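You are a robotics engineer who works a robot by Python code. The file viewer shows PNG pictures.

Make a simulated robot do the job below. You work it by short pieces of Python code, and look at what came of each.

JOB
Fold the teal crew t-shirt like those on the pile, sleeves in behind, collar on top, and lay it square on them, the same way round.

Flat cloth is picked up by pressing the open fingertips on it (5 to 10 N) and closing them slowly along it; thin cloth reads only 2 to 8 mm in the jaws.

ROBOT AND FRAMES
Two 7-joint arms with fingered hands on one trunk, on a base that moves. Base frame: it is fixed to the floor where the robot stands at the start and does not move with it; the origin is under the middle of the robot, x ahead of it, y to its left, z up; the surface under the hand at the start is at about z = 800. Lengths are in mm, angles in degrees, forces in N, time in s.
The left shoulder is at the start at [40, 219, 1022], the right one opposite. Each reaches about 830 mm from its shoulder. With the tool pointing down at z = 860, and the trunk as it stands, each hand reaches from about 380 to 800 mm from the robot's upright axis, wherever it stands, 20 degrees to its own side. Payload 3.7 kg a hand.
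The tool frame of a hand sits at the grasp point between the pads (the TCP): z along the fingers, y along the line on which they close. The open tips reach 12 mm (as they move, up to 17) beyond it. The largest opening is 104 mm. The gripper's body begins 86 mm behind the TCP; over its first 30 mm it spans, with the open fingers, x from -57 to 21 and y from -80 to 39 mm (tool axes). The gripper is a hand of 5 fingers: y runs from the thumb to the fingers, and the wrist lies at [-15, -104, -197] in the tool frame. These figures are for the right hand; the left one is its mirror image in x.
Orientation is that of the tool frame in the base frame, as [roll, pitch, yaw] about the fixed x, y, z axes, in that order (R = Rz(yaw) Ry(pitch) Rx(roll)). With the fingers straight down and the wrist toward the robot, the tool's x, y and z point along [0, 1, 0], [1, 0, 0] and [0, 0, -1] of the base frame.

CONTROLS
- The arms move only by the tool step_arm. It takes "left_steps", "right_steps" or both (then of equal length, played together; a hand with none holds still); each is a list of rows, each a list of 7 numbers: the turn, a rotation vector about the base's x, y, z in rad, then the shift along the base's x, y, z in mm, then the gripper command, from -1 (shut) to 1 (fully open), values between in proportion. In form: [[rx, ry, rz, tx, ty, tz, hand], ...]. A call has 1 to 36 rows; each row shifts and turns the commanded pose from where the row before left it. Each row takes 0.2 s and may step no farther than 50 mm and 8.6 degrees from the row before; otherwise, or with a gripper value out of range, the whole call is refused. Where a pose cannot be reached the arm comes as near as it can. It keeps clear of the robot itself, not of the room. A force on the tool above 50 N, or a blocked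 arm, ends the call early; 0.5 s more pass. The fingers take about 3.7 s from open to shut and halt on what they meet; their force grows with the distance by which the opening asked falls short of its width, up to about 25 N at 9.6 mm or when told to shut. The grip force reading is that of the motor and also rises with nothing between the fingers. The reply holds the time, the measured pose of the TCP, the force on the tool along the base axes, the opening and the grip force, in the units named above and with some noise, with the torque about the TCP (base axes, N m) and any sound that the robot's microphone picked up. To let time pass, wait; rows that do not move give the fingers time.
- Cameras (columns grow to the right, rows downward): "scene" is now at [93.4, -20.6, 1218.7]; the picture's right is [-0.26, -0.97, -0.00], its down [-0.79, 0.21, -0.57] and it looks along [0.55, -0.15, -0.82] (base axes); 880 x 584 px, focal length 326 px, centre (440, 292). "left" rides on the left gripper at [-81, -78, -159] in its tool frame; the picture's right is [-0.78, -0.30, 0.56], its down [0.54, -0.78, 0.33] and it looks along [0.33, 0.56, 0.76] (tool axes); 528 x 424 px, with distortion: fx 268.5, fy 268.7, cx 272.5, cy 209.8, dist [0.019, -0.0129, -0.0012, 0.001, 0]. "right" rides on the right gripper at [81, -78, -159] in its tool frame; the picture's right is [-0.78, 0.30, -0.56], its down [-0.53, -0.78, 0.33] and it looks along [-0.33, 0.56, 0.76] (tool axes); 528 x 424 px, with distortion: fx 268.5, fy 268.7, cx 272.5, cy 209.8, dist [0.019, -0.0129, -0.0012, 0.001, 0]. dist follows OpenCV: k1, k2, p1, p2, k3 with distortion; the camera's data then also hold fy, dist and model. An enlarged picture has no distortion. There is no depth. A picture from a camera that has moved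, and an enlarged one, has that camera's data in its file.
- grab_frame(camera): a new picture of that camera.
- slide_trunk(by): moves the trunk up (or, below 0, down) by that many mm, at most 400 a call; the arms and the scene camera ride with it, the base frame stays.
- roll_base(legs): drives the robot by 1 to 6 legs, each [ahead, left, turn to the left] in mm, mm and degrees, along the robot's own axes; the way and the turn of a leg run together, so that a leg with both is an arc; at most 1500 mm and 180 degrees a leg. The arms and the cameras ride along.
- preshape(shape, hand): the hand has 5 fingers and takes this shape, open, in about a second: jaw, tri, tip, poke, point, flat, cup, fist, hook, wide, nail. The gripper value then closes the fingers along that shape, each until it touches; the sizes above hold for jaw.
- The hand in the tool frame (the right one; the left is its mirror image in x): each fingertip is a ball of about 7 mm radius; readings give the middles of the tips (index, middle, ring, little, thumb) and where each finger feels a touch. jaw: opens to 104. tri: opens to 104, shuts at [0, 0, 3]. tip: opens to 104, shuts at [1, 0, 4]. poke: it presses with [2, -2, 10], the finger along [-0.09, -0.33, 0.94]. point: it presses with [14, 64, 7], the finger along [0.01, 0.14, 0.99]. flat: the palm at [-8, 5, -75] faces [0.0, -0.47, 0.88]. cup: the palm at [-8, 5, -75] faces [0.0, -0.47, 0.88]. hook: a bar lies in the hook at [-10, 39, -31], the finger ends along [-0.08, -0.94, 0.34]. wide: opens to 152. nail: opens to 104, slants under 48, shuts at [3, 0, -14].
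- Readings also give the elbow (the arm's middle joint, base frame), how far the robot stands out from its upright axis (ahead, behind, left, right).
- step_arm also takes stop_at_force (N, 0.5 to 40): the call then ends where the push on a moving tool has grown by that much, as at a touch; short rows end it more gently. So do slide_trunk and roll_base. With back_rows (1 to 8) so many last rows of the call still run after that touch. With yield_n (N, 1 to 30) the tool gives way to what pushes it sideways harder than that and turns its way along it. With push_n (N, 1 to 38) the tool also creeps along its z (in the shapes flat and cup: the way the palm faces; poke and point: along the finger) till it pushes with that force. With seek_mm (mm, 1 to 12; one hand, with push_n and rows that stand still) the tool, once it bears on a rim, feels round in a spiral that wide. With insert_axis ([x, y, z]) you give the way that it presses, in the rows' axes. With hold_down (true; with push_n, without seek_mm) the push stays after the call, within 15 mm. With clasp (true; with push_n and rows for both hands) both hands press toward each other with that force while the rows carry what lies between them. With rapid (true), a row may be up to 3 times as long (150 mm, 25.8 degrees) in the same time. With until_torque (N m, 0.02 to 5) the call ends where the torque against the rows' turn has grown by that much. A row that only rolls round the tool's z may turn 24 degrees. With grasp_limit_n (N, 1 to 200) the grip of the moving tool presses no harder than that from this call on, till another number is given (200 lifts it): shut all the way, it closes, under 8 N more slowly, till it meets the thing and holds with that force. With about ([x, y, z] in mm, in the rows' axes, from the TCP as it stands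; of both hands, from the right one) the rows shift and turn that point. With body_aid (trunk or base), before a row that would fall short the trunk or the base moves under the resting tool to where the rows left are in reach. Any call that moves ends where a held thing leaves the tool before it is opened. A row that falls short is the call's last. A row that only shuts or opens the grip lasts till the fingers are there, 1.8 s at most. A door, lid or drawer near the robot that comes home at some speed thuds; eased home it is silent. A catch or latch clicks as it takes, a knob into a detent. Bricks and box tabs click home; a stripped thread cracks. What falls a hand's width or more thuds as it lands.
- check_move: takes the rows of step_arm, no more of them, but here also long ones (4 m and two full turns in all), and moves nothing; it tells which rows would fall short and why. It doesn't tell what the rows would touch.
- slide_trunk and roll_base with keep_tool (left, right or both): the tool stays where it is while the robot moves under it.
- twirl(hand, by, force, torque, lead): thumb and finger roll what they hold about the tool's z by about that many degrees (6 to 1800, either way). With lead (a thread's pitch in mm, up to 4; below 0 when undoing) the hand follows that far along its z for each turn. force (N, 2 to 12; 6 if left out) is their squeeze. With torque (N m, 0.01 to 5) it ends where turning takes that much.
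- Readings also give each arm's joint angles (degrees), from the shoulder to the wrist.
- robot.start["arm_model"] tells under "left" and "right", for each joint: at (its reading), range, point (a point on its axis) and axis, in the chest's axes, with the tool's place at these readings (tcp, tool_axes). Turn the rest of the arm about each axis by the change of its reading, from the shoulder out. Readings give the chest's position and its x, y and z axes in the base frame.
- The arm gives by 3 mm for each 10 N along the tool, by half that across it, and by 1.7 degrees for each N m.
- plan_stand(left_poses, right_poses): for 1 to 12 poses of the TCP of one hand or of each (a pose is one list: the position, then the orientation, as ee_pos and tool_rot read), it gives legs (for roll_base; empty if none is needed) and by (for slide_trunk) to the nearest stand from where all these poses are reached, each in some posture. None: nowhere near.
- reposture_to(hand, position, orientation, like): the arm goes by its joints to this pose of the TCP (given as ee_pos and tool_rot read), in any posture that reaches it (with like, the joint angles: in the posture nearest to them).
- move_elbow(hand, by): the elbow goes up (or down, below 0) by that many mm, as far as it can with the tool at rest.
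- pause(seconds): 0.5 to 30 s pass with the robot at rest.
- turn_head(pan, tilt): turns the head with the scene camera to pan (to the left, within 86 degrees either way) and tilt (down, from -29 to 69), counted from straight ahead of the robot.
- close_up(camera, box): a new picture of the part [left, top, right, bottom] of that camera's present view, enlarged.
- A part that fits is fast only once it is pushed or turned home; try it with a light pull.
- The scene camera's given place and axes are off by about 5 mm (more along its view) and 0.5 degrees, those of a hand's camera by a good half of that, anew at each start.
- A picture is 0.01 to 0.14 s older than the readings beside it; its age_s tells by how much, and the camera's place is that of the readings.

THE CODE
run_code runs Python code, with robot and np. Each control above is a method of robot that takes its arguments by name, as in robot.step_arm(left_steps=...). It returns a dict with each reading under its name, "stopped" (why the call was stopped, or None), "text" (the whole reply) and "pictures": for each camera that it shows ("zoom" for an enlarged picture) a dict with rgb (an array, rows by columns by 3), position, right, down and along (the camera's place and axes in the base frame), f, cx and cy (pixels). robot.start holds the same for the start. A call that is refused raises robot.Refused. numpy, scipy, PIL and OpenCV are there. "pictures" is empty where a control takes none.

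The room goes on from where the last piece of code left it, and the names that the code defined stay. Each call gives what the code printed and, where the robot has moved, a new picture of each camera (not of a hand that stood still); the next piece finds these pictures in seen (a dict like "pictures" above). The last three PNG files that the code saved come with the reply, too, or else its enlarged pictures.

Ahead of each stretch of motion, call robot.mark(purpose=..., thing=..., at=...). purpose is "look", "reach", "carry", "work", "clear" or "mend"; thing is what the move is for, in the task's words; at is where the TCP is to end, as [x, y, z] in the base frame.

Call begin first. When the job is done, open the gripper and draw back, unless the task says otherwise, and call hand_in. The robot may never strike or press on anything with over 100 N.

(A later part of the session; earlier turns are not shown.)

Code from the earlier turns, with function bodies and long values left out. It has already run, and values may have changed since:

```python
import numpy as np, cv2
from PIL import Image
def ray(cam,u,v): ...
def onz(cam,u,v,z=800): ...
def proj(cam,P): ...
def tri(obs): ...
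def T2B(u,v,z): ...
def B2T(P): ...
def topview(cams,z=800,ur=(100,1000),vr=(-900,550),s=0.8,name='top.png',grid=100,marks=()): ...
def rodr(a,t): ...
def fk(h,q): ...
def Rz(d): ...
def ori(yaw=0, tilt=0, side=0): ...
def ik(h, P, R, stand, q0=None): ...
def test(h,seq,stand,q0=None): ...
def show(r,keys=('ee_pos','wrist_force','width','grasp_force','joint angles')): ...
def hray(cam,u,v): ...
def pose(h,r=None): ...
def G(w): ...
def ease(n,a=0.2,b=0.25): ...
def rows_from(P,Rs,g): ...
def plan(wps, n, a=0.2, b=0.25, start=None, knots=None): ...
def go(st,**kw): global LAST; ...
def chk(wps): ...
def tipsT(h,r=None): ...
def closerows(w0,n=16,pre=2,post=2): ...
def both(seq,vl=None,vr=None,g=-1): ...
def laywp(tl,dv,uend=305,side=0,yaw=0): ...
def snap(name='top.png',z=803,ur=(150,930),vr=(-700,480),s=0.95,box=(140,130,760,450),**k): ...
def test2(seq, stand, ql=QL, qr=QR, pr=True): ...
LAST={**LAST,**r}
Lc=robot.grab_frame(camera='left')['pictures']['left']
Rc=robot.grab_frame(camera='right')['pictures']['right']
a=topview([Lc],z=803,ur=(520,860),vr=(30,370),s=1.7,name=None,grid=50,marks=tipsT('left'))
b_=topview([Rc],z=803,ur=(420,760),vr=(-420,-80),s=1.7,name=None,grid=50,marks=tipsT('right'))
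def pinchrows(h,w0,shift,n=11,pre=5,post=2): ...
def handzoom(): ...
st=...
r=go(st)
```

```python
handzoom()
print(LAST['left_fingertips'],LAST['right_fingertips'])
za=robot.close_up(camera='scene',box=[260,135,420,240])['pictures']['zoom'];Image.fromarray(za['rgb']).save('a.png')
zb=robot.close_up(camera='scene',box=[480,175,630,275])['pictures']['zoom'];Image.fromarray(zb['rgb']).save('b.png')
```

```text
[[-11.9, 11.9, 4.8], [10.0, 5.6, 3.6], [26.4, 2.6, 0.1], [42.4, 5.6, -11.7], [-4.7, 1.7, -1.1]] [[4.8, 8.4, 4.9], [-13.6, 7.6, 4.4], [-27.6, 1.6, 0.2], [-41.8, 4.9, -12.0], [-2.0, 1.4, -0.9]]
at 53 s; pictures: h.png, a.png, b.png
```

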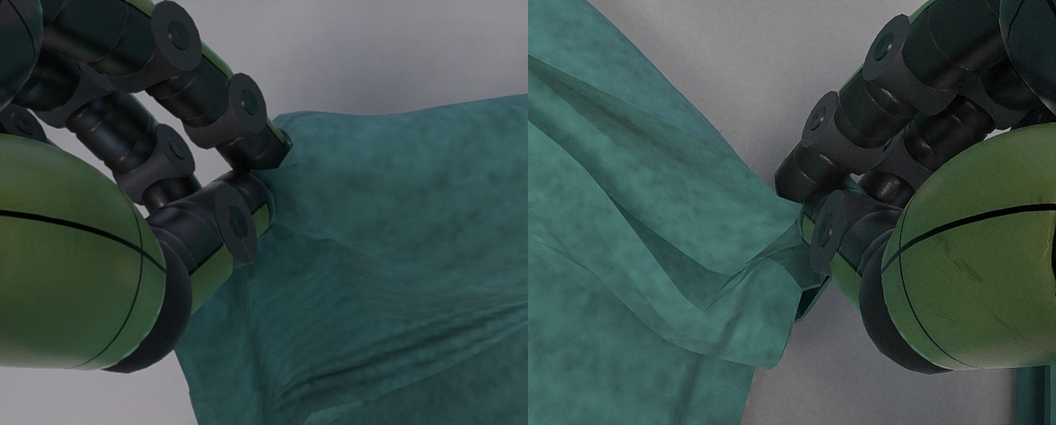

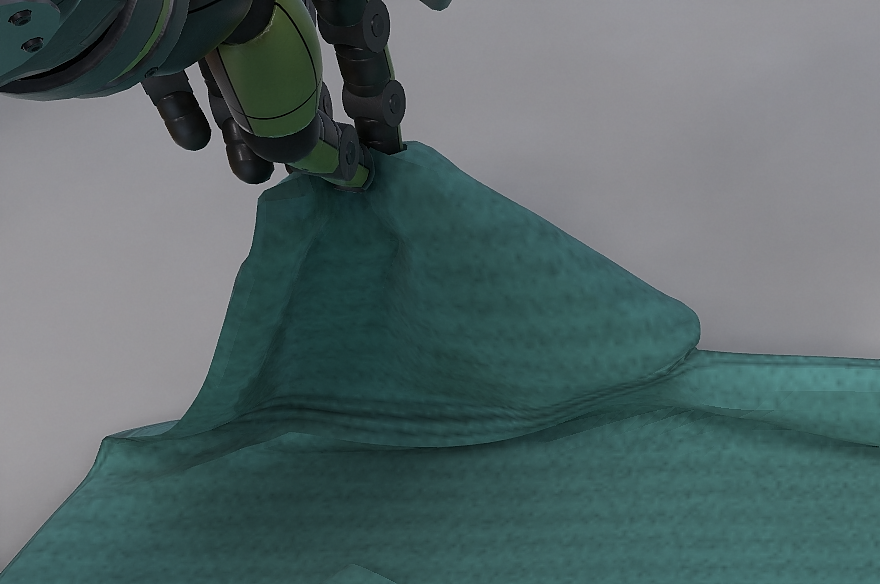

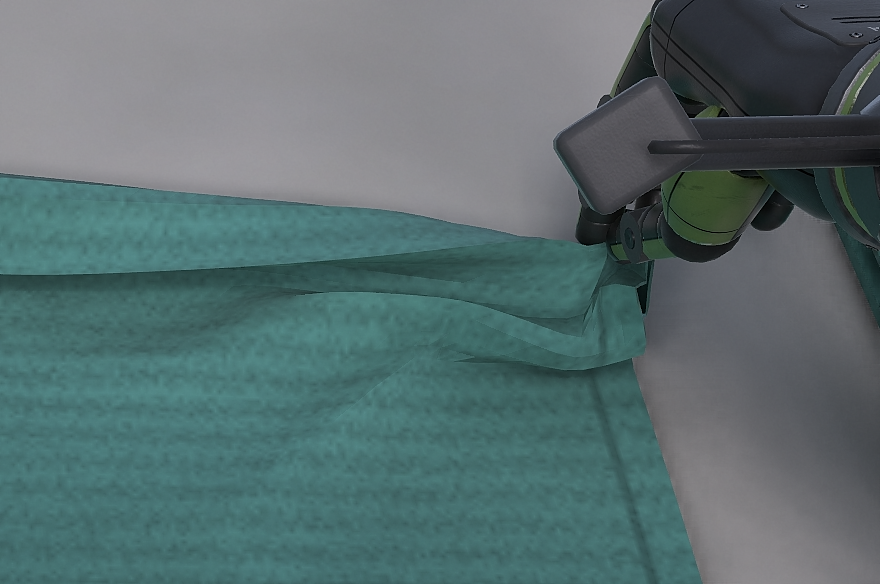

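```python
st=plan({'left':[(572,208,975,ori(0,14),-1)],'right':[(553,-291,888,ori(0,14),-1)]},6,a=0.3,b=0.4)
r=go(st)
handzoom()
za=robot.close_up(camera='scene',box=[230,90,650,370])['pictures']['zoom'];Image.fromarray(za['rgb']).save('a.png')
print(LAST['left_fingertips'],LAST['right_fingertips'])
```

```text
stopped: None clock 54.6
left T [573.1 207.4 975. ] y [ 0.97 -0.    0.24] z [ 0.24  0.   -0.97] F [ 0.   0.  -0.1] w 1.6 g 25.1 q [ 87.  52. -78. 110.  47. -72.  61.]
right T [ 553.2 -291.8  888.2] y [ 0.97 -0.    0.24] z [ 0.24  0.   -0.97] F [ 0.4  0.3 -0.4] w 0.0 g 24.8 q [  41.   56.  -36.  112. -144.   68. -138.]
base [-0.6  3.5] 0.2 chest z 1103.6 out [620.0, 380.0, 520.0, 560.0]
[[-11.9, 11.9, 4.8], [10.0, 5.6, 3.6], [26.4, 2.6, 0.1], [42.4, 5.6, -11.7], [-3.4, 2.7, -1.2]] [[4.8, 8.4, 4.9], [-13.6, 7.6, 4.4], [-27.6, 1.6, 0.2], [-41.8, 4.9, -12.0], [-2.0, 1.4, -0.9]]
at 55 s; pictures: scene, right, left, h.png, a.png
```

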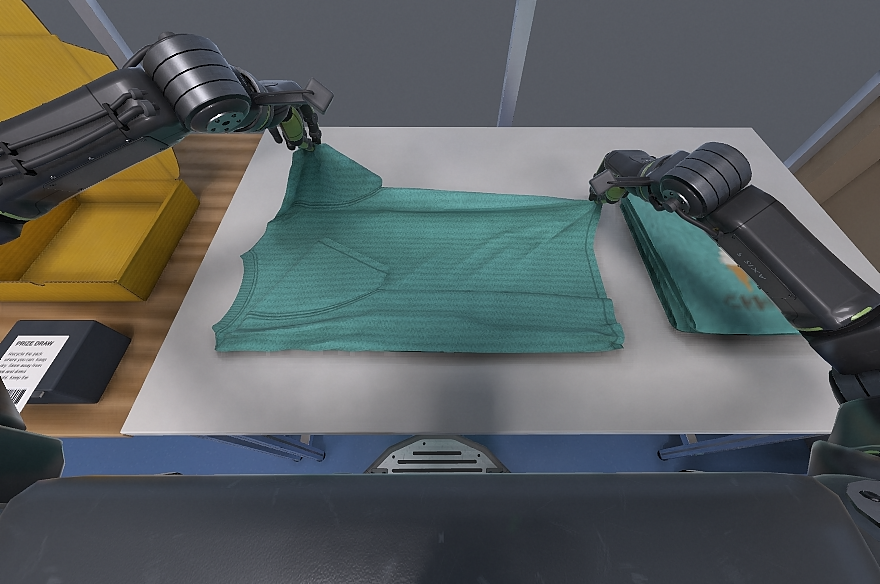

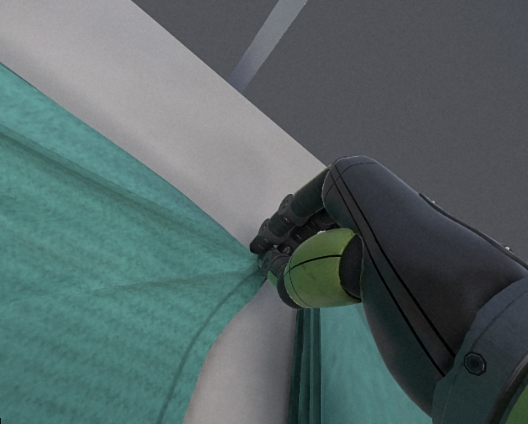

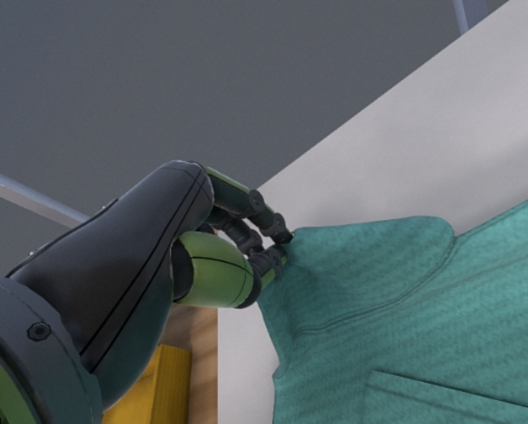

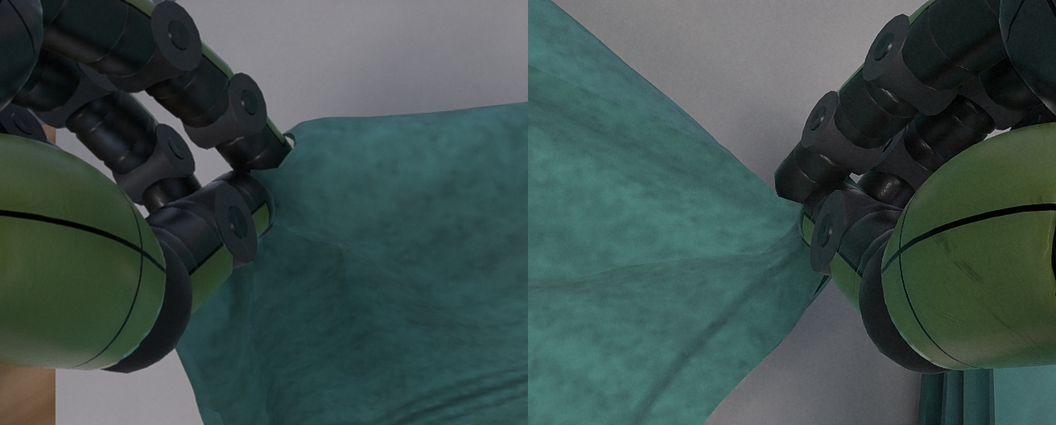

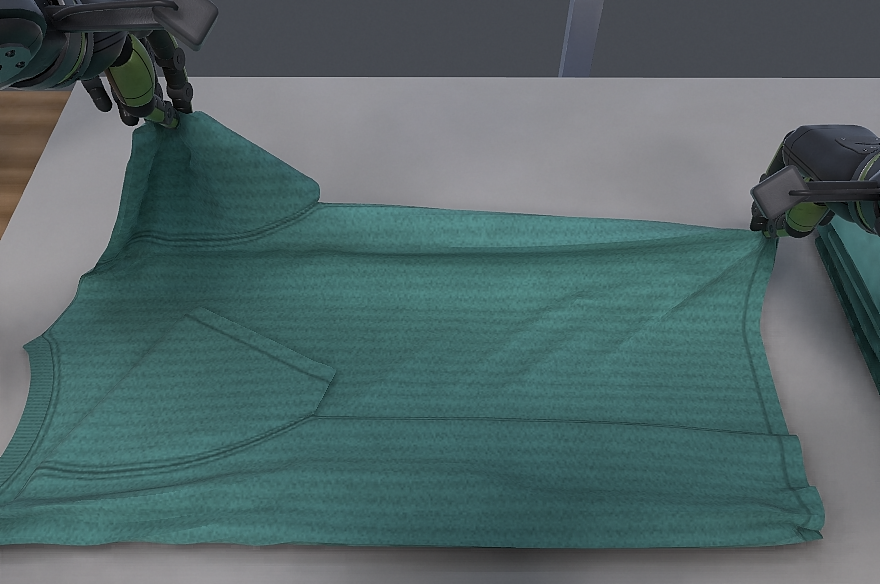

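```python
p,e=tri([(seen['scene'],382,187),(seen['left'],456,236)]);print('armpit',B2T(p).round(),e)
for tl in (14,22):
    chk({'left':[(500,206,972,ori(0,14),-1),(430,204,920,ori(0,tl),-1),(395,203,860,ori(0,tl),-1),(383,203,824,ori(0,tl),-1),(340,203,828,ori(0,tl),-1),(335,203,870,ori(0,tl),-1)],
         'right':[(535,-291,878,ori(0,14),-1),(520,-291,860,ori(0,tl),-1),(508,-291,842,ori(0,tl),-1),(503,-291,830,ori(0,tl),-1),(460,-291,830,ori(0,tl),-1),(455,-291,870,ori(0,tl),-1)]})
```

```text
armpit [564. 103. 903.] [array([ 1.7, -1.3]), array([-2.4,  4.9])]
left hand would fall short: row 3, 4, 5, 6 (row 3: joint 4 at its end (1 is at the shoulder); short by 35.0 mm and 0.0 degrees; the last pose is in reach with the trunk moved by -250.0 mm; with body_aid the robot looks for a place from which the rows are in reach)
left fingertips at the last pose, as now bent (base frame): [[385.0, 93.0, 868.0], [385.0, 116.0, 868.0], [386.0, 134.0, 871.0], [389.0, 149.0, 883.0], [376.0, 104.0, 871.0]]
right fingertips at the last pose, as now bent (base frame): [[374.0, -398.0, 867.0], [368.0, -415.0, 868.0], [357.0, -427.0, 871.0], [352.0, -442.0, 883.0], [364.0, -402.0, 872.0]]
left hand would fall short: row 2, 3, 4, 5, 6 (row 2: joint 4 at its end (1 is at the shoulder); short by 8.0 mm and 1.0 degrees; the last pose is in reach with the trunk moved by 100.0 mm; with body_aid the robot looks for a place from which the rows are in reach)
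left fingertips at the last pose, as now bent (base frame): [[385.0, 93.0, 870.0], [385.0, 116.0, 869.0], [386.0, 134.0, 871.0], [387.0, 149.0, 883.0], [376.0, 104.0, 872.0]]
right fingertips at the last pose, as now bent (base frame): [[374.0, -398.0, 869.0], [368.0, -415.0, 869.0], [357.0, -426.0, 871.0], [350.0, -441.0, 883.0], [363.0, -402.0, 872.0]]
at 55 s; pictures: scene
```

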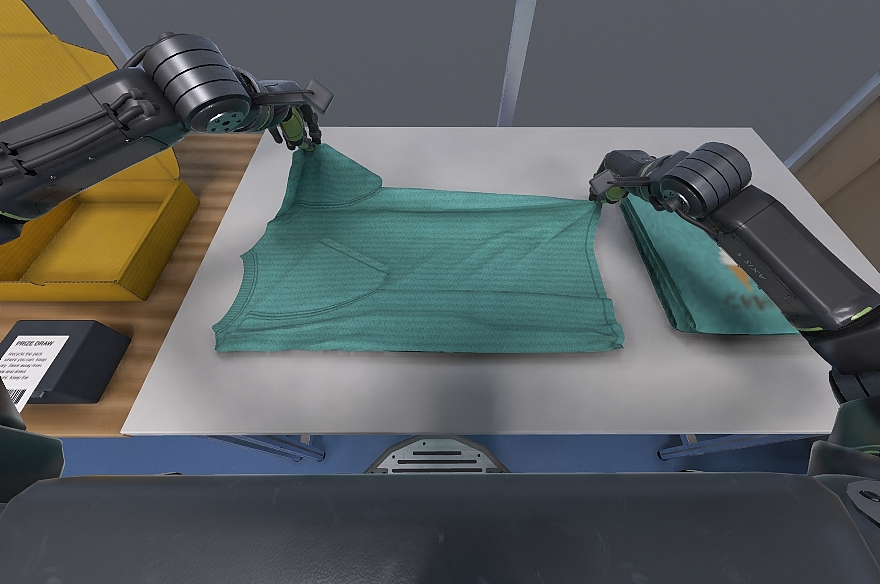

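```python
r=robot.roll_base(legs=[[-100,0,0]],keep_tool='both');LAST={**LAST,**r};show(LAST)
wp={'left':[(548,206,962,ori(0,16),-1),(485,204,900,ori(0,22),-1),(425,203,850,ori(0,28),-1),(392,203,832,ori(0,30),-1)],
    'right':[(553,-291,880,ori(0,16),-1),(540,-290,858,ori(0,22),-1),(516,-289,840,ori(0,28),-1),(497,-288,832,ori(0,30),-1)]}
st=plan(wp,15,a=0.2,b=0.35)
c=robot.check_move(**st);print(c['text'].split('left fingertips')[0])
if 'every row' in c['text']:
    r=go(st)
    S,ZS=snap(box=(180,90,720,400));handzoom()
```

```text
stopped: None clock 57.9
left T [574.6 207.1 975.1] y [0.97 0.   0.25] z [ 0.25 -0.   -0.97] F [ 0.2  0.1 -0.1] w 1.6 g 25.3 q [ 88.  40. -79.  84.  50. -62.  50.]
right T [ 555.5 -291.9  888.7] y [0.97 0.   0.24] z [ 0.24  0.   -0.97] F [ 0.3  0.4 -0.3] w 0.0 g 24.7 q [  53.   43.  -41.   87. -143.   63. -150.]
base [-95.    3.3] 0.1 chest z 1105.2 out [710.0, 380.0, 480.0, 500.0]
right hand would fall short: row 11 (row 11: joint 5 at its end (1 is at the shoulder); short by 3.0 mm and 1.0 degrees; another posture of the arm reaches the last pose; with body_aid the robot looks for a place from which the rows are in reach)
at 58 s; pictures: scene
```

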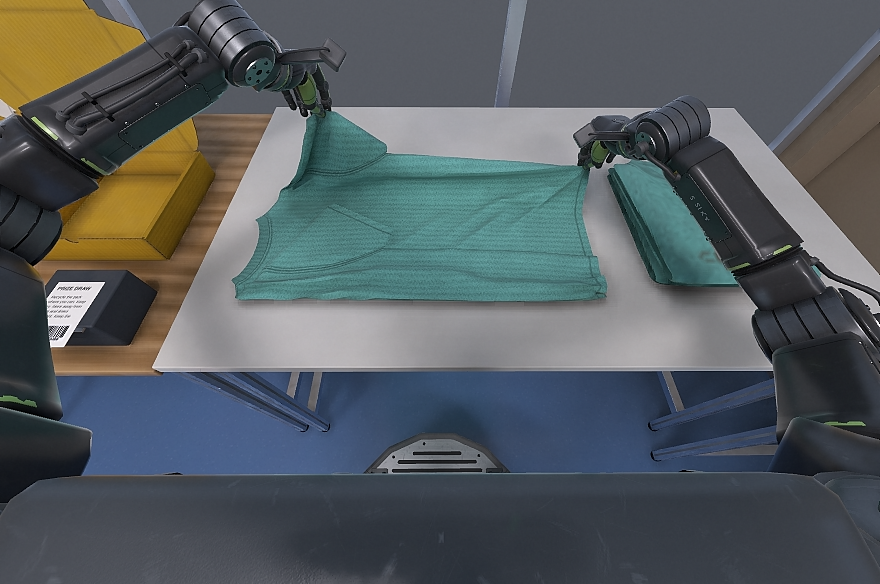

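```python
wp={'left':[(548,206,962,ori(0,16),-1),(485,204,900,ori(0,22),-1),(425,203,850,ori(0,28),-1),(392,203,832,ori(0,30),-1)],
    'right':[(553,-291,880,ori(1,16,1),-1),(540,-290,858,ori(4,20,3),-1),(516,-289,840,ori(7,24,5),-1),(497,-288,832,ori(8,26,6),-1)]}
st=plan(wp,15,a=0.2,b=0.35)
c=robot.check_move(**st);print(c['text'].split('left fingertips')[0])
if 'every row' in c['text']:
    r=go(st)
    S,ZS=snap(box=(180,90,720,400));handzoom()
```

```text
every row is in reach

stopped: None clock 61.5
left T [391.6 203.2 831.6] y [0.87 0.   0.5 ] z [ 0.5  -0.   -0.87] F [ 0.3 -0.2  0.1] w 1.6 g 24.8 q [ 56.  60. -86. 128.  -8. -68.  91.]
right T [ 497.3 -288.1  831.8] y [0.9  0.08 0.43] z [ 0.42  0.15 -0.9 ] F [ 0.4 -0.4  0.1] w 0.0 g 25.4 q [  30.   54.  -35.  100. -147.   37. -143.]
base [-94.9   3.3] 0.1 chest z 1105.4 out [630.0, 380.0, 550.0, 550.0]
at 62 s; pictures: scene, right, left, top.png, h.png
```

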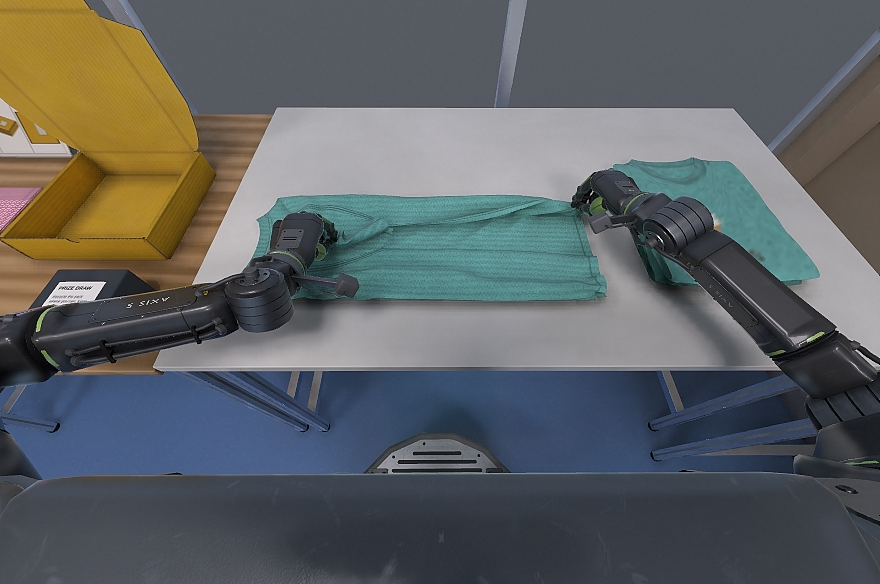

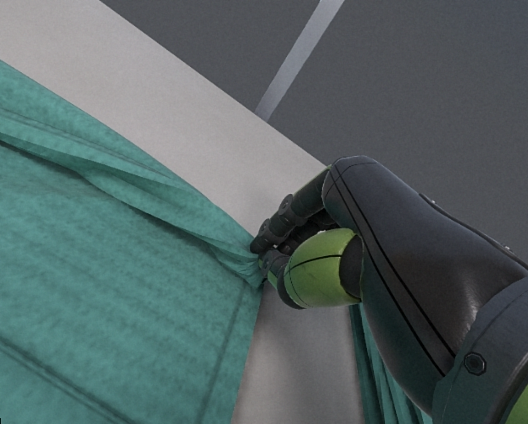

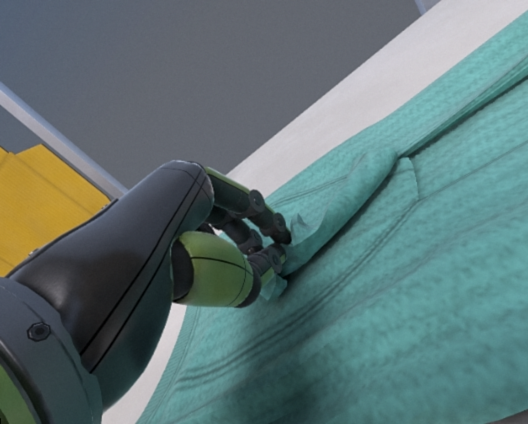

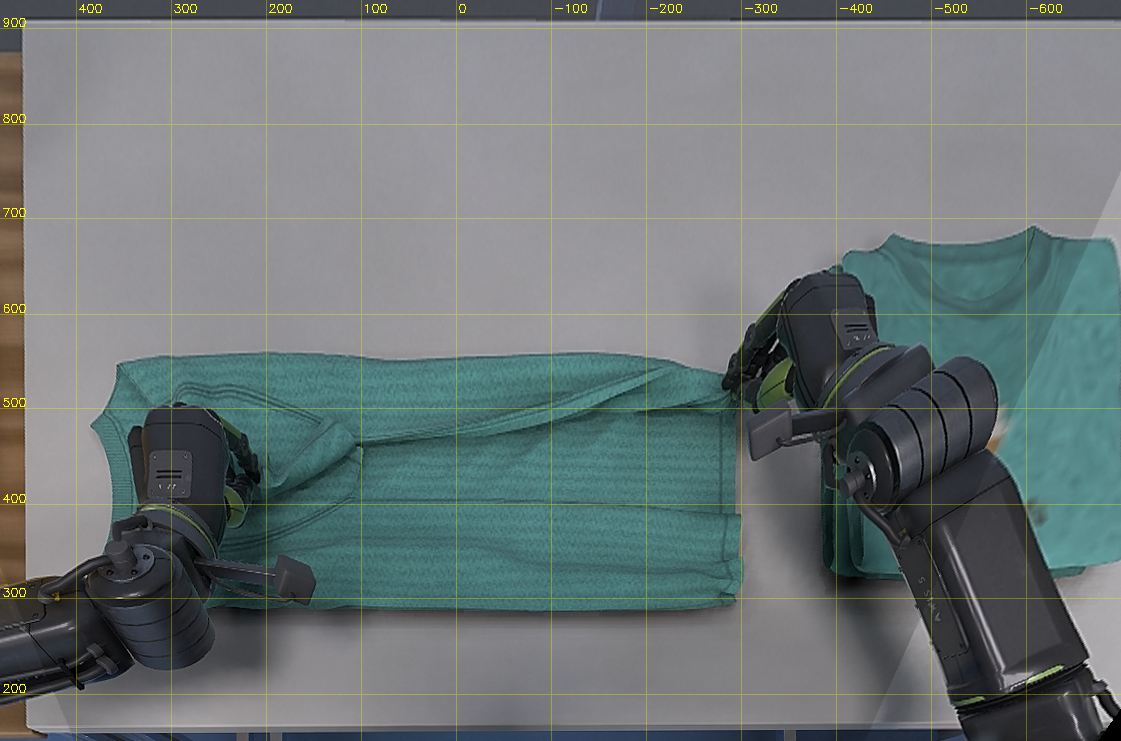

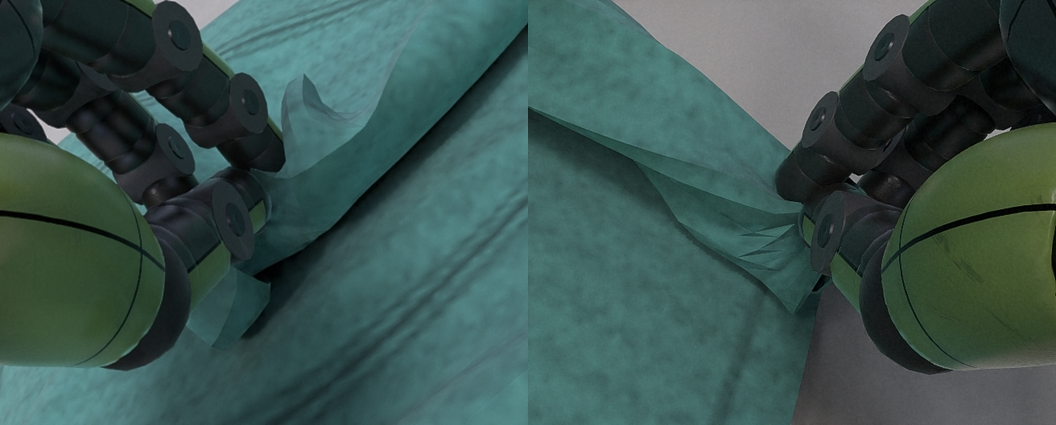

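```python
za=robot.close_up(camera='scene',box=[250,175,430,295])['pictures']['zoom'];Image.fromarray(za['rgb']).save('a.png')
zb=robot.close_up(camera='scene',box=[460,165,620,270])['pictures']['zoom'];Image.fromarray(zb['rgb']).save('b.png')
zr=robot.close_up(camera='right',box=[0,60,320,320])['pictures']['zoom'];Image.fromarray(zr['rgb']).save('r.png')
```

```text
at 62 s; pictures: a.png, b.png, r.png
```

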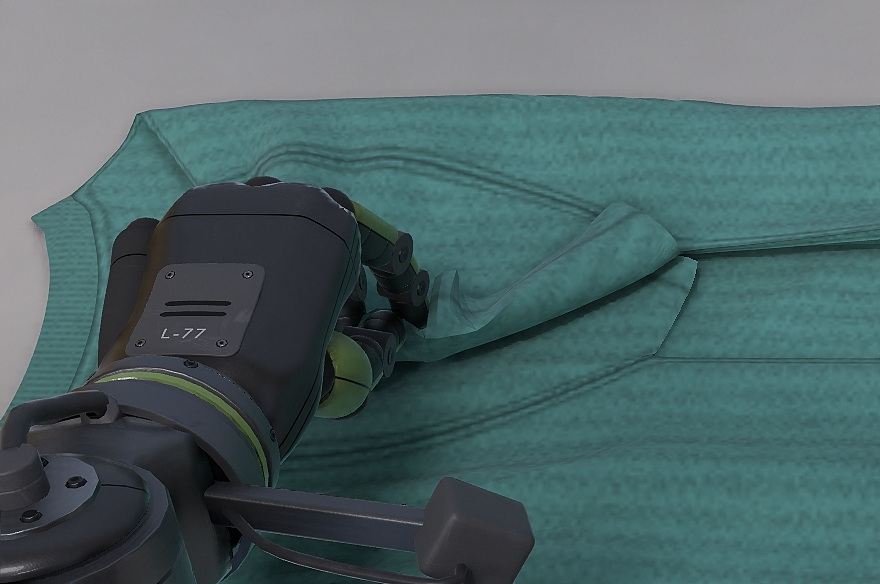

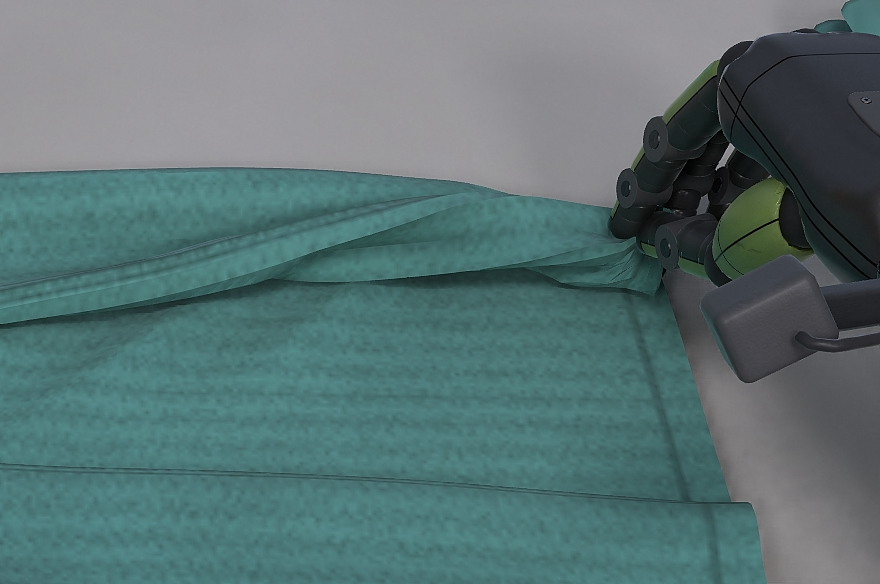

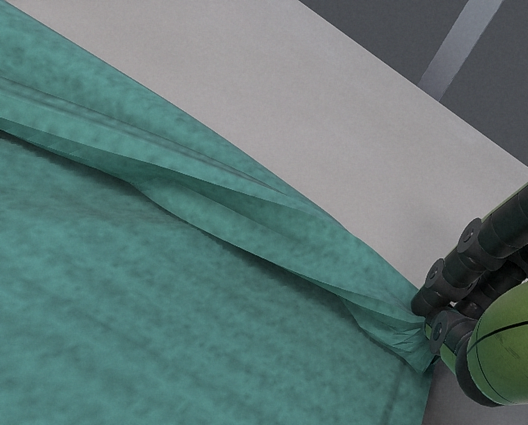

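```python
robot.mark(purpose='clear',thing='far side and sleeve of the t-shirt',at=list(T2B(372,203,836)))
st={}
n=7
for h,dz in (('left',5),('right',3)):
    st[h+'_steps']=[[0,0,0,*[float(x) for x in T2B(-19/n,0,dz/n)],G(4+32*(i+1)/n)] for i in range(n)]+[[0,0,0,0,0,0,G(36)]]*2
r=go(st)
za=robot.close_up(camera='scene',box=[250,165,630,315])['pictures']['zoom'];Image.fromarray(za['rgb']).save('a.png')
zr=robot.close_up(camera='right',box=[60,110,340,335])['pictures']['zoom']
zl=robot.close_up(camera='left',box=[200,110,480,335])['pictures']['zoom']
Image.fromarray(np.hstack([zl['rgb'],zr['rgb']])).save('h.png')
```

```text
stopped: None clock 63.5
left T [373.1 203.2 836.3] y [0.87 0.   0.5 ] z [ 0.5  -0.   -0.87] F [0.4 0.4 0.2] w 36.1 g 0.0 q [ 56.  61. -88. 132.  -9. -71.  92.]
right T [ 477.9 -287.8  834.2] y [0.9  0.08 0.43] z [ 0.42  0.16 -0.9 ] F [ 0.3 -0.4 -0.1] w 35.2 g 0.1 q [  27.   56.  -33.  105. -149.   38. -140.]
base [-95.    3.3] 0.1 chest z 1105.5 out [620.0, 380.0, 550.0, 560.0]
at 64 s; pictures: scene, right, left, a.png, h.png
```

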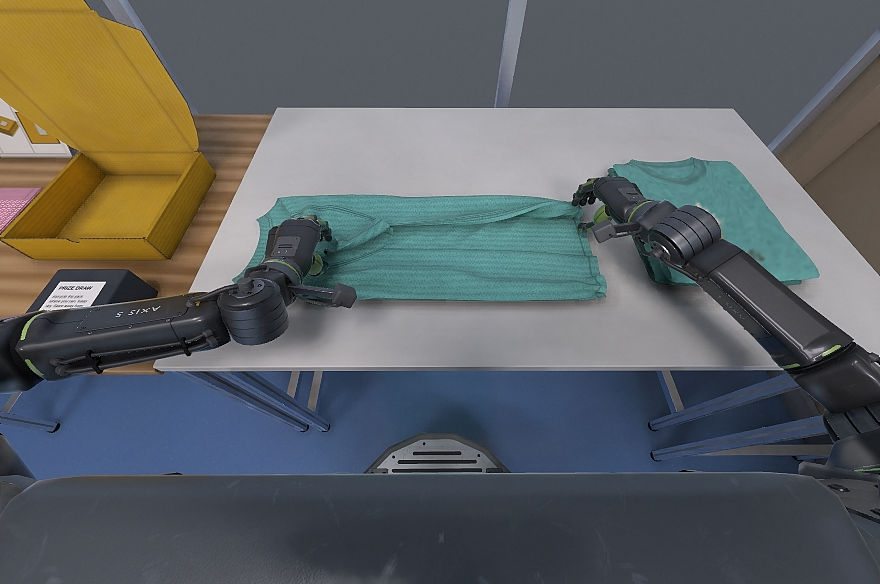

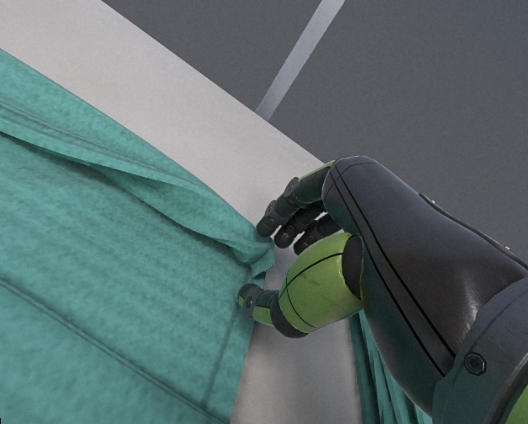

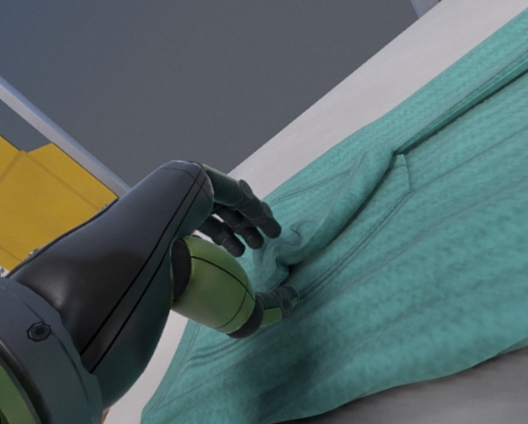

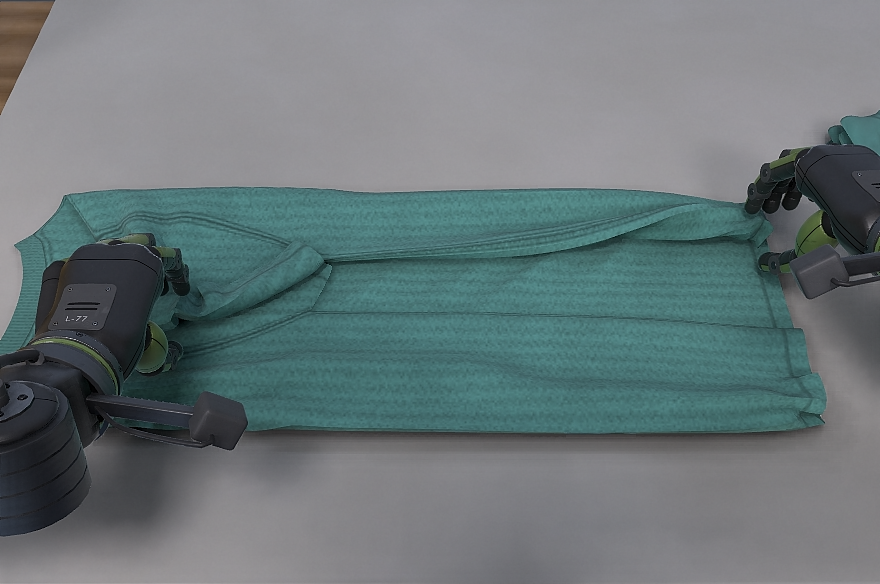

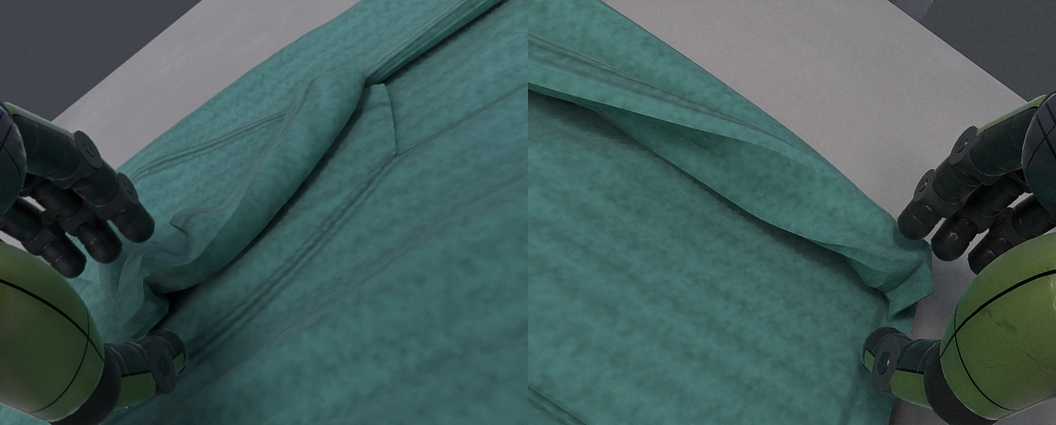

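```python
Lc,Rc,Sc=seen['left'],seen['right'],seen['scene']
ZL=robot.close_up(camera='left',box=[200,110,480,335])['pictures']['zoom'];ZR=robot.close_up(camera='right',box=[60,110,340,335])['pictures']['zoom']
ZA=robot.close_up(camera='scene',box=[290,195,410,275])['pictures']['zoom'];ZB=robot.close_up(camera='scene',box=[490,175,610,255])['pictures']['zoom']
rowsim=[]
for cams,ur,vr,h in (([Lc,ZL],(320,560),(40,280),'left'),([Rc,ZR],(380,620),(-340,-100),'right')):
    a=topview(cams,z=815,ur=ur,vr=vr,s=2.2,name=None,grid=50,marks=tipsT(h))
    b_=topview([Sc,ZA,ZB],z=815,ur=ur,vr=vr,s=2.2,name=None,grid=50,marks=tipsT(h))
    rowsim.append(np.hstack([a,b_]))
Image.fromarray(np.vstack(rowsim)).save('h.png')
def enh(im,g=1.6): 
    x=im.astype(float);m=x.mean((0,1));return np.clip((x-m)*g+m+25,0,255).astype(np.uint8)
Image.fromarray(enh(ZA['rgb'])).save('a.png');Image.fromarray(enh(ZB['rgb'])).save('b.png')
```

```text
at 64 s; pictures: h.png, a.png, b.png
```

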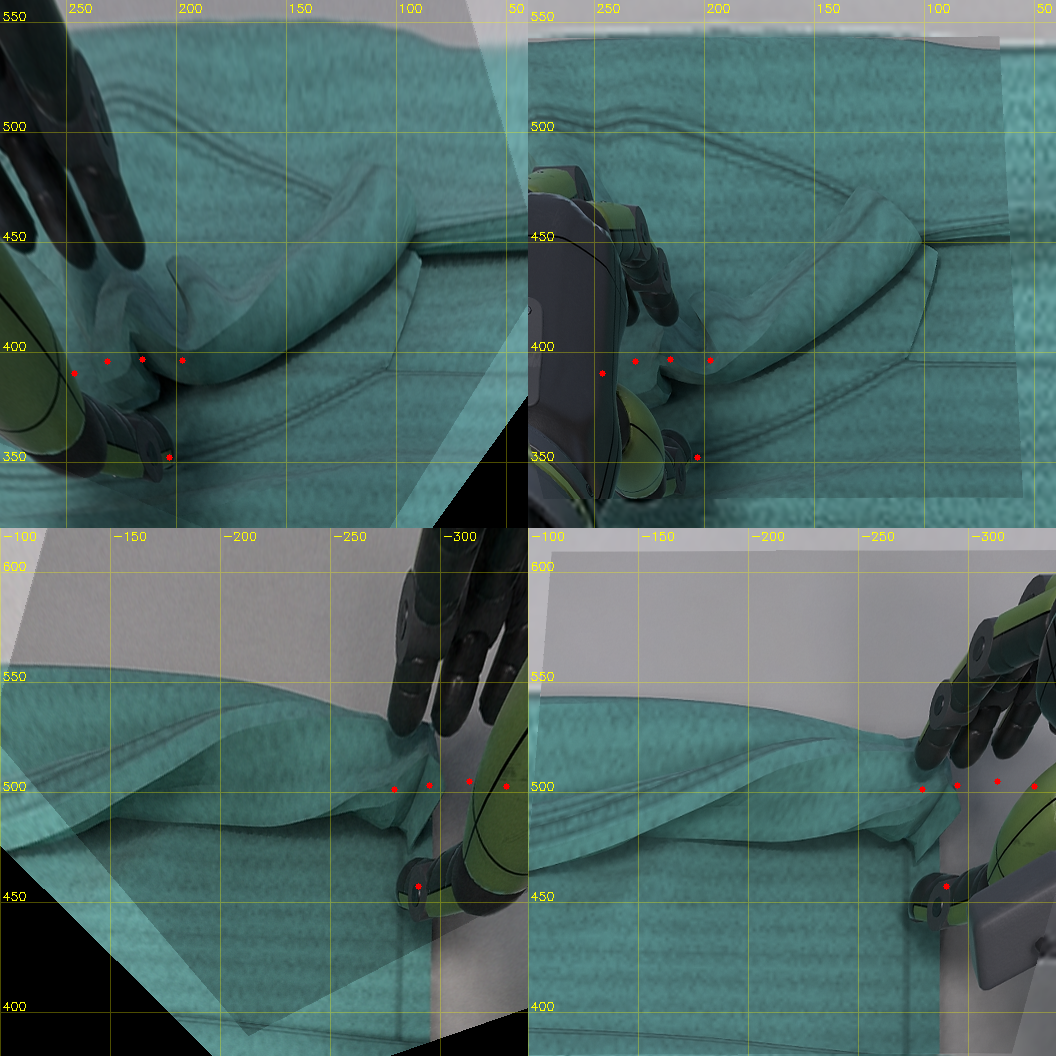

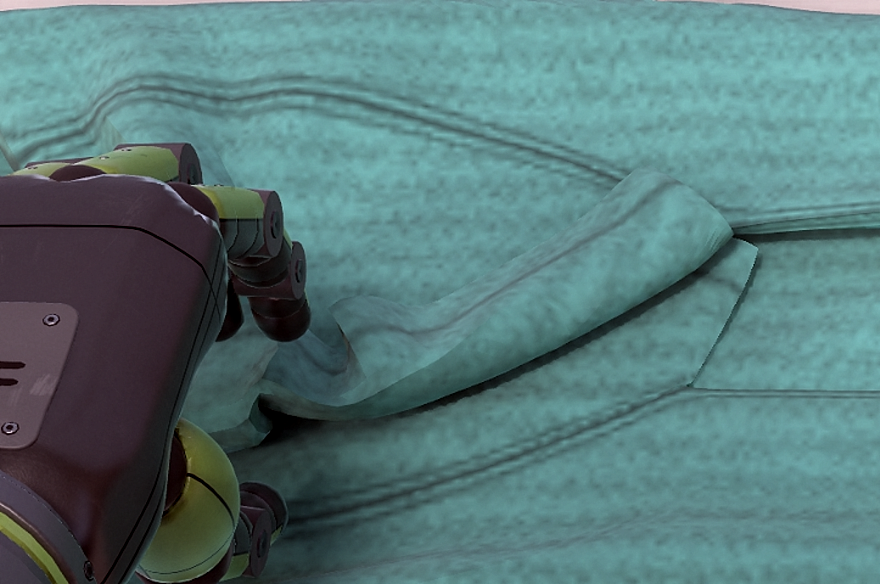

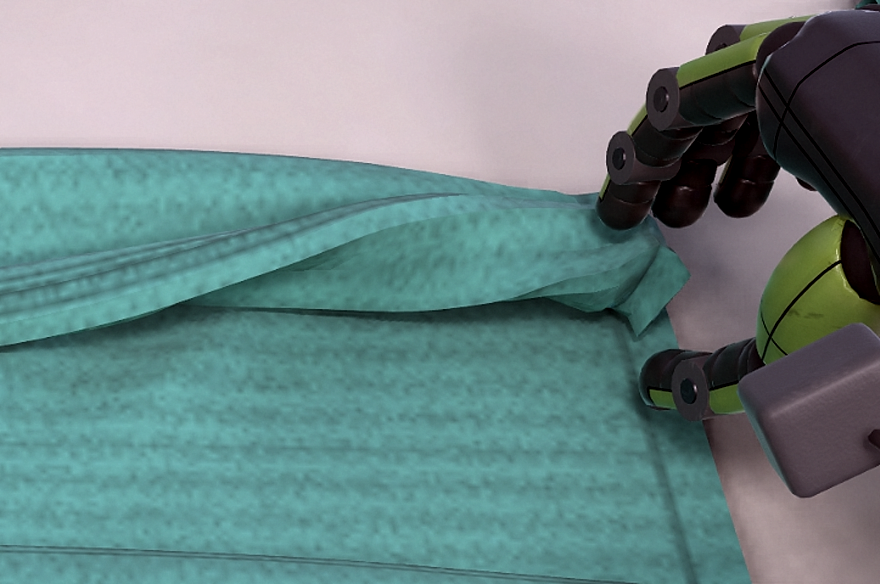

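```python
robot.mark(purpose='mend',thing='turned-back hem corner of the t-shirt',at=list(T2B(485,-268,826)))
ORb=ori(0,-8)
st=plan({'right':[(480,-280,848,ori(4,10,3),G(48)),(484,-268,838,ORb,G(60))]},8,a=0.3,b=0.4)
c=robot.check_move(**st);print(c['text'].split('fingertips')[0])
r=go(st)
r=go({'right_steps':[[0,0,0,0,0,-2.0,G(60)]]*11},stop_at_force=1.2)
print(np.round(tipsT('right'),1))
ZR=robot.close_up(camera='right',box=[60,110,340,335])['pictures']['zoom'];Image.fromarray(ZR['rgb']).save('r.png')
ZB=robot.close_up(camera='scene',box=[490,165,620,255])['pictures']['zoom'];Image.fromarray(ZB['rgb']).save('b.png')
```

```text
every row is in reach
right 
stopped: None clock 65.4
left T [373.1 203.4 836.2] y [0.87 0.   0.5 ] z [ 0.5  -0.   -0.87] F [0.4 0.3 0.3] w 36.1 g 0.2 q [ 56.  61. -88. 132.  -9. -71.  92.]
right T [ 483.6 -267.6  837.8] y [ 0.99  0.   -0.14] z [-0.14 -0.   -0.99] F [0.1 0.  0.2] w 59.1 g 0.0 q [  55.   41.  -46.   87. -132.   81. -149.]
base [-95.    3.3] 0.1 chest z 1105.7 out [650.0, 380.0, 550.0, 500.0]
stopped: stopped in row 10 (right hand): the force on the tool changed by as much as was asked; the commanded pose now lies on the row's line, as far along as the tool got clock 68.1
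left T [373.2 203.5 836.2] y [0.87 0.   0.5 ] z [ 0.5  -0.   -0.87] F [0.5 0.2 0.2] w 36.1 g 0.1 q [ 56.  61. -88. 132.  -9. -71.  92.]
right T [ 484.2 -267.6  823.2] y [ 0.99  0.   -0.14] z [-0.14 -0.   -0.99] F [-0.3  0.1  1.4] w 59.3 g 0.1 q [  54.   41.  -46.   86. -134.   80. -150.]
base [-95.    3.3] 0.1 chest z 1104.5 out [650.0, 380.0, 550.0, 500.0]
[[ 520.3 -261.6  814.4]
 [ 520.5 -278.8  813.9]
 [ 520.8 -295.2  818.2]
 [ 525.  -309.6  830.1]
 [ 446.5 -267.4  825.7]]
at 68 s; pictures: scene, right, r.png, b.png
```

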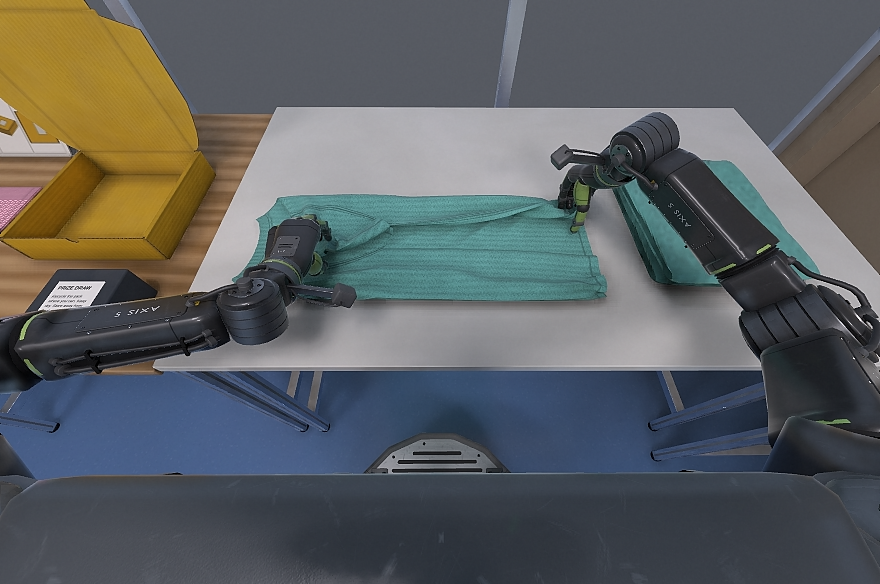

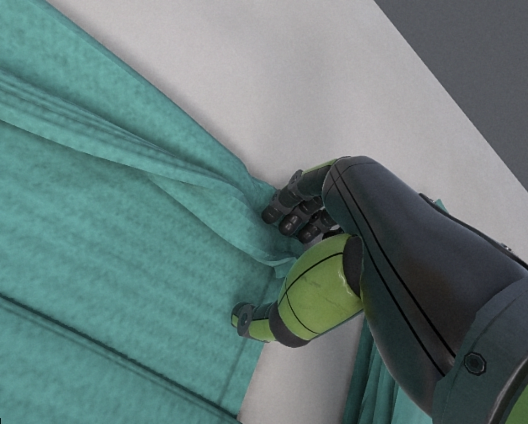

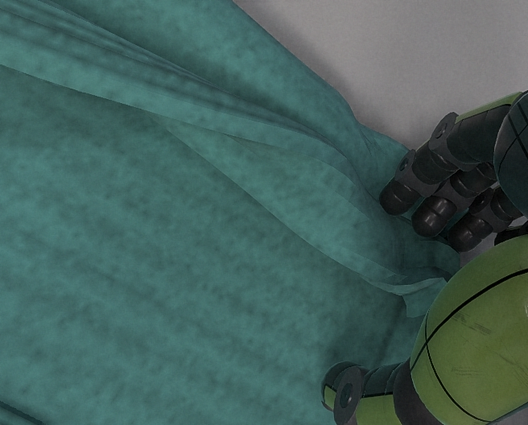

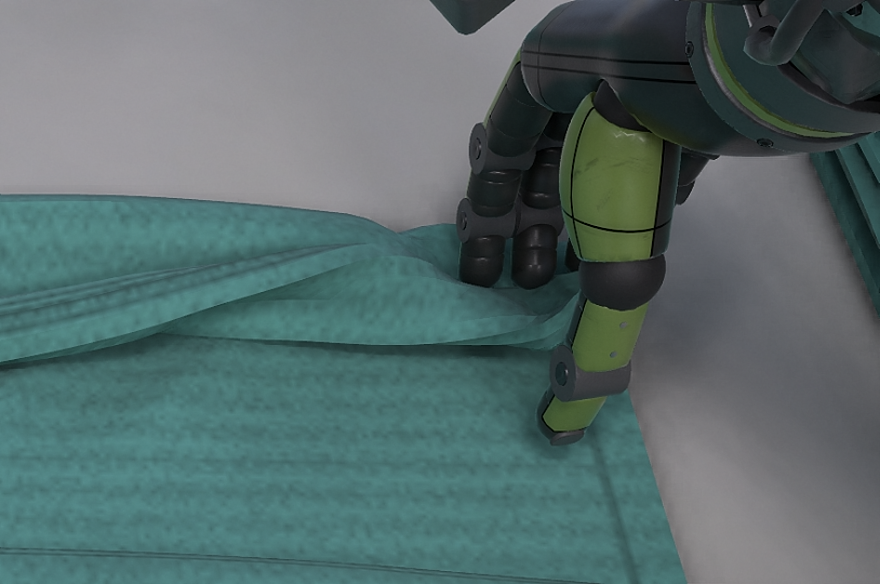

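```python
robot.mark(purpose='mend',thing='turned-back hem corner of the t-shirt',at=list(T2B(405,-268,825)))
rows=[[0,0,0,0,0,2.0,G(60)]]+[[0,0,0,*[float(x) for x in T2B(-8,0,0)],G(60)]]*5
r=go({'right_steps':rows})
ZR=robot.close_up(camera='right',box=[60,110,340,335])['pictures']['zoom'];Image.fromarray(ZR['rgb']).save('r.png')
ZB=robot.close_up(camera='scene',box=[450,165,660,310])['pictures']['zoom'];Image.fromarray(ZB['rgb']).save('b.png')
```

```text
stopped: None clock 69.7
left T [373.  203.4 836.4] y [0.87 0.   0.5 ] z [ 0.5  -0.   -0.87] F [0.3 0.3 0.2] w 36.1 g 0.1 q [ 56.  61. -88. 132.  -9. -71.  92.]
right T [ 443.7 -268.1  825.4] y [ 0.99  0.   -0.13] z [-0.13 -0.   -0.99] F [0.3 0.3 0.2] w 60.0 g 0.1 q [  50.   46.  -45.   98. -133.   81. -144.]
base [-95.    3.3] 0.1 chest z 1104.5 out [610.0, 380.0, 550.0, 520.0]
at 70 s; pictures: scene, right, r.png, b.png
```

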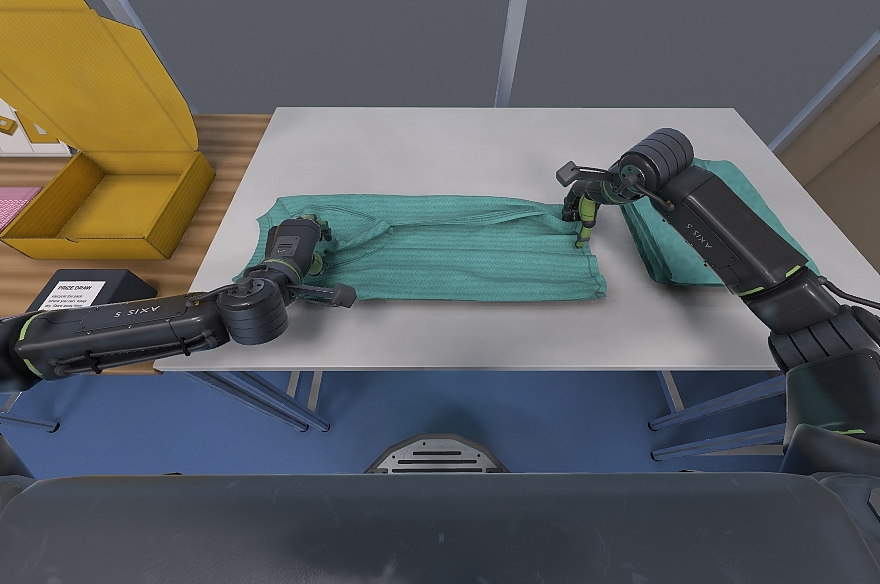

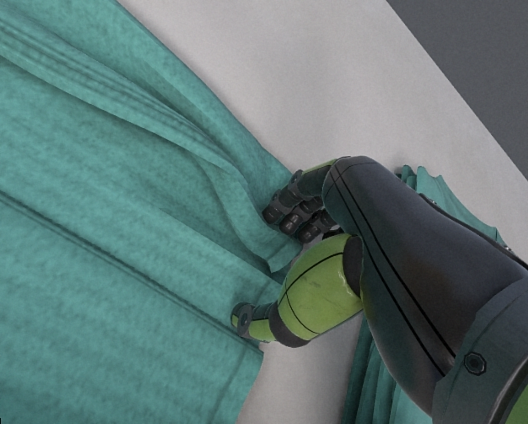

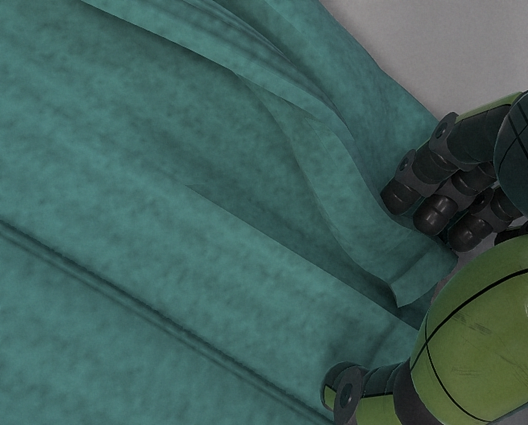

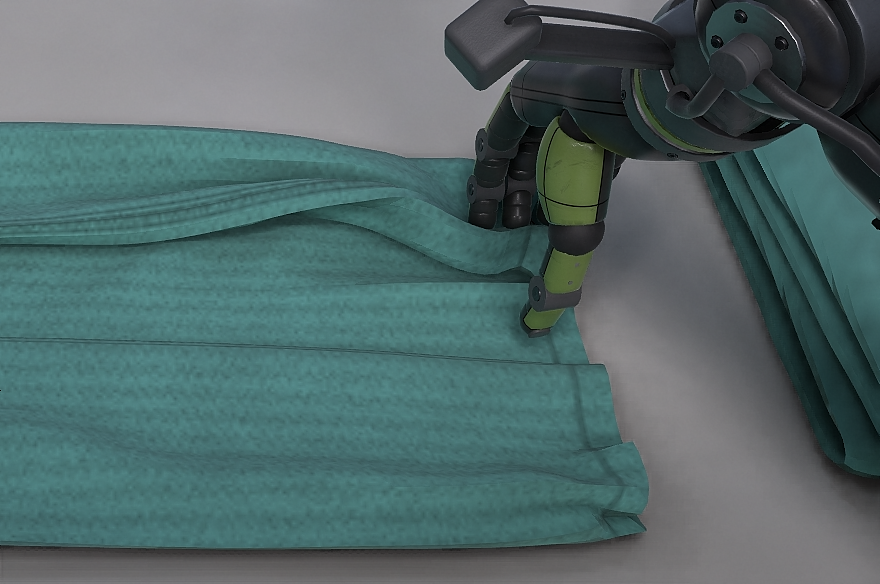

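```python
rows=[[0,0,0,0,0,5.0,G(60)]]+[[0,0,0,*[float(x) for x in T2B(-8,0,0)],G(60)]]*5
r=go({'right_steps':rows})
ZR=robot.close_up(camera='right',box=[60,110,340,335])['pictures']['zoom'];Image.fromarray(ZR['rgb']).save('r.png')
ZB=robot.close_up(camera='scene',box=[450,165,660,310])['pictures']['zoom'];Image.fromarray(ZB['rgb']).save('b.png')
```

```text
stopped: None clock 71.3
left T [372.9 203.3 836.4] y [0.87 0.   0.5 ] z [ 0.5  -0.   -0.87] F [0.4 0.3 0.2] w 36.1 g 0.1 q [ 56.  61. -88. 132.  -9. -71.  92.]
right T [ 404.1 -267.6  829.5] y [ 0.99 -0.   -0.13] z [-0.13 -0.   -0.99] F [-0.1  0.2  0. ] w 60.0 g 0.1 q [  46.   52.  -44.  108. -132.   83. -139.]
base [-95.    3.3] 0.1 chest z 1104.5 out [570.0, 380.0, 550.0, 540.0]
at 71 s; pictures: scene, right, r.png, b.png
```

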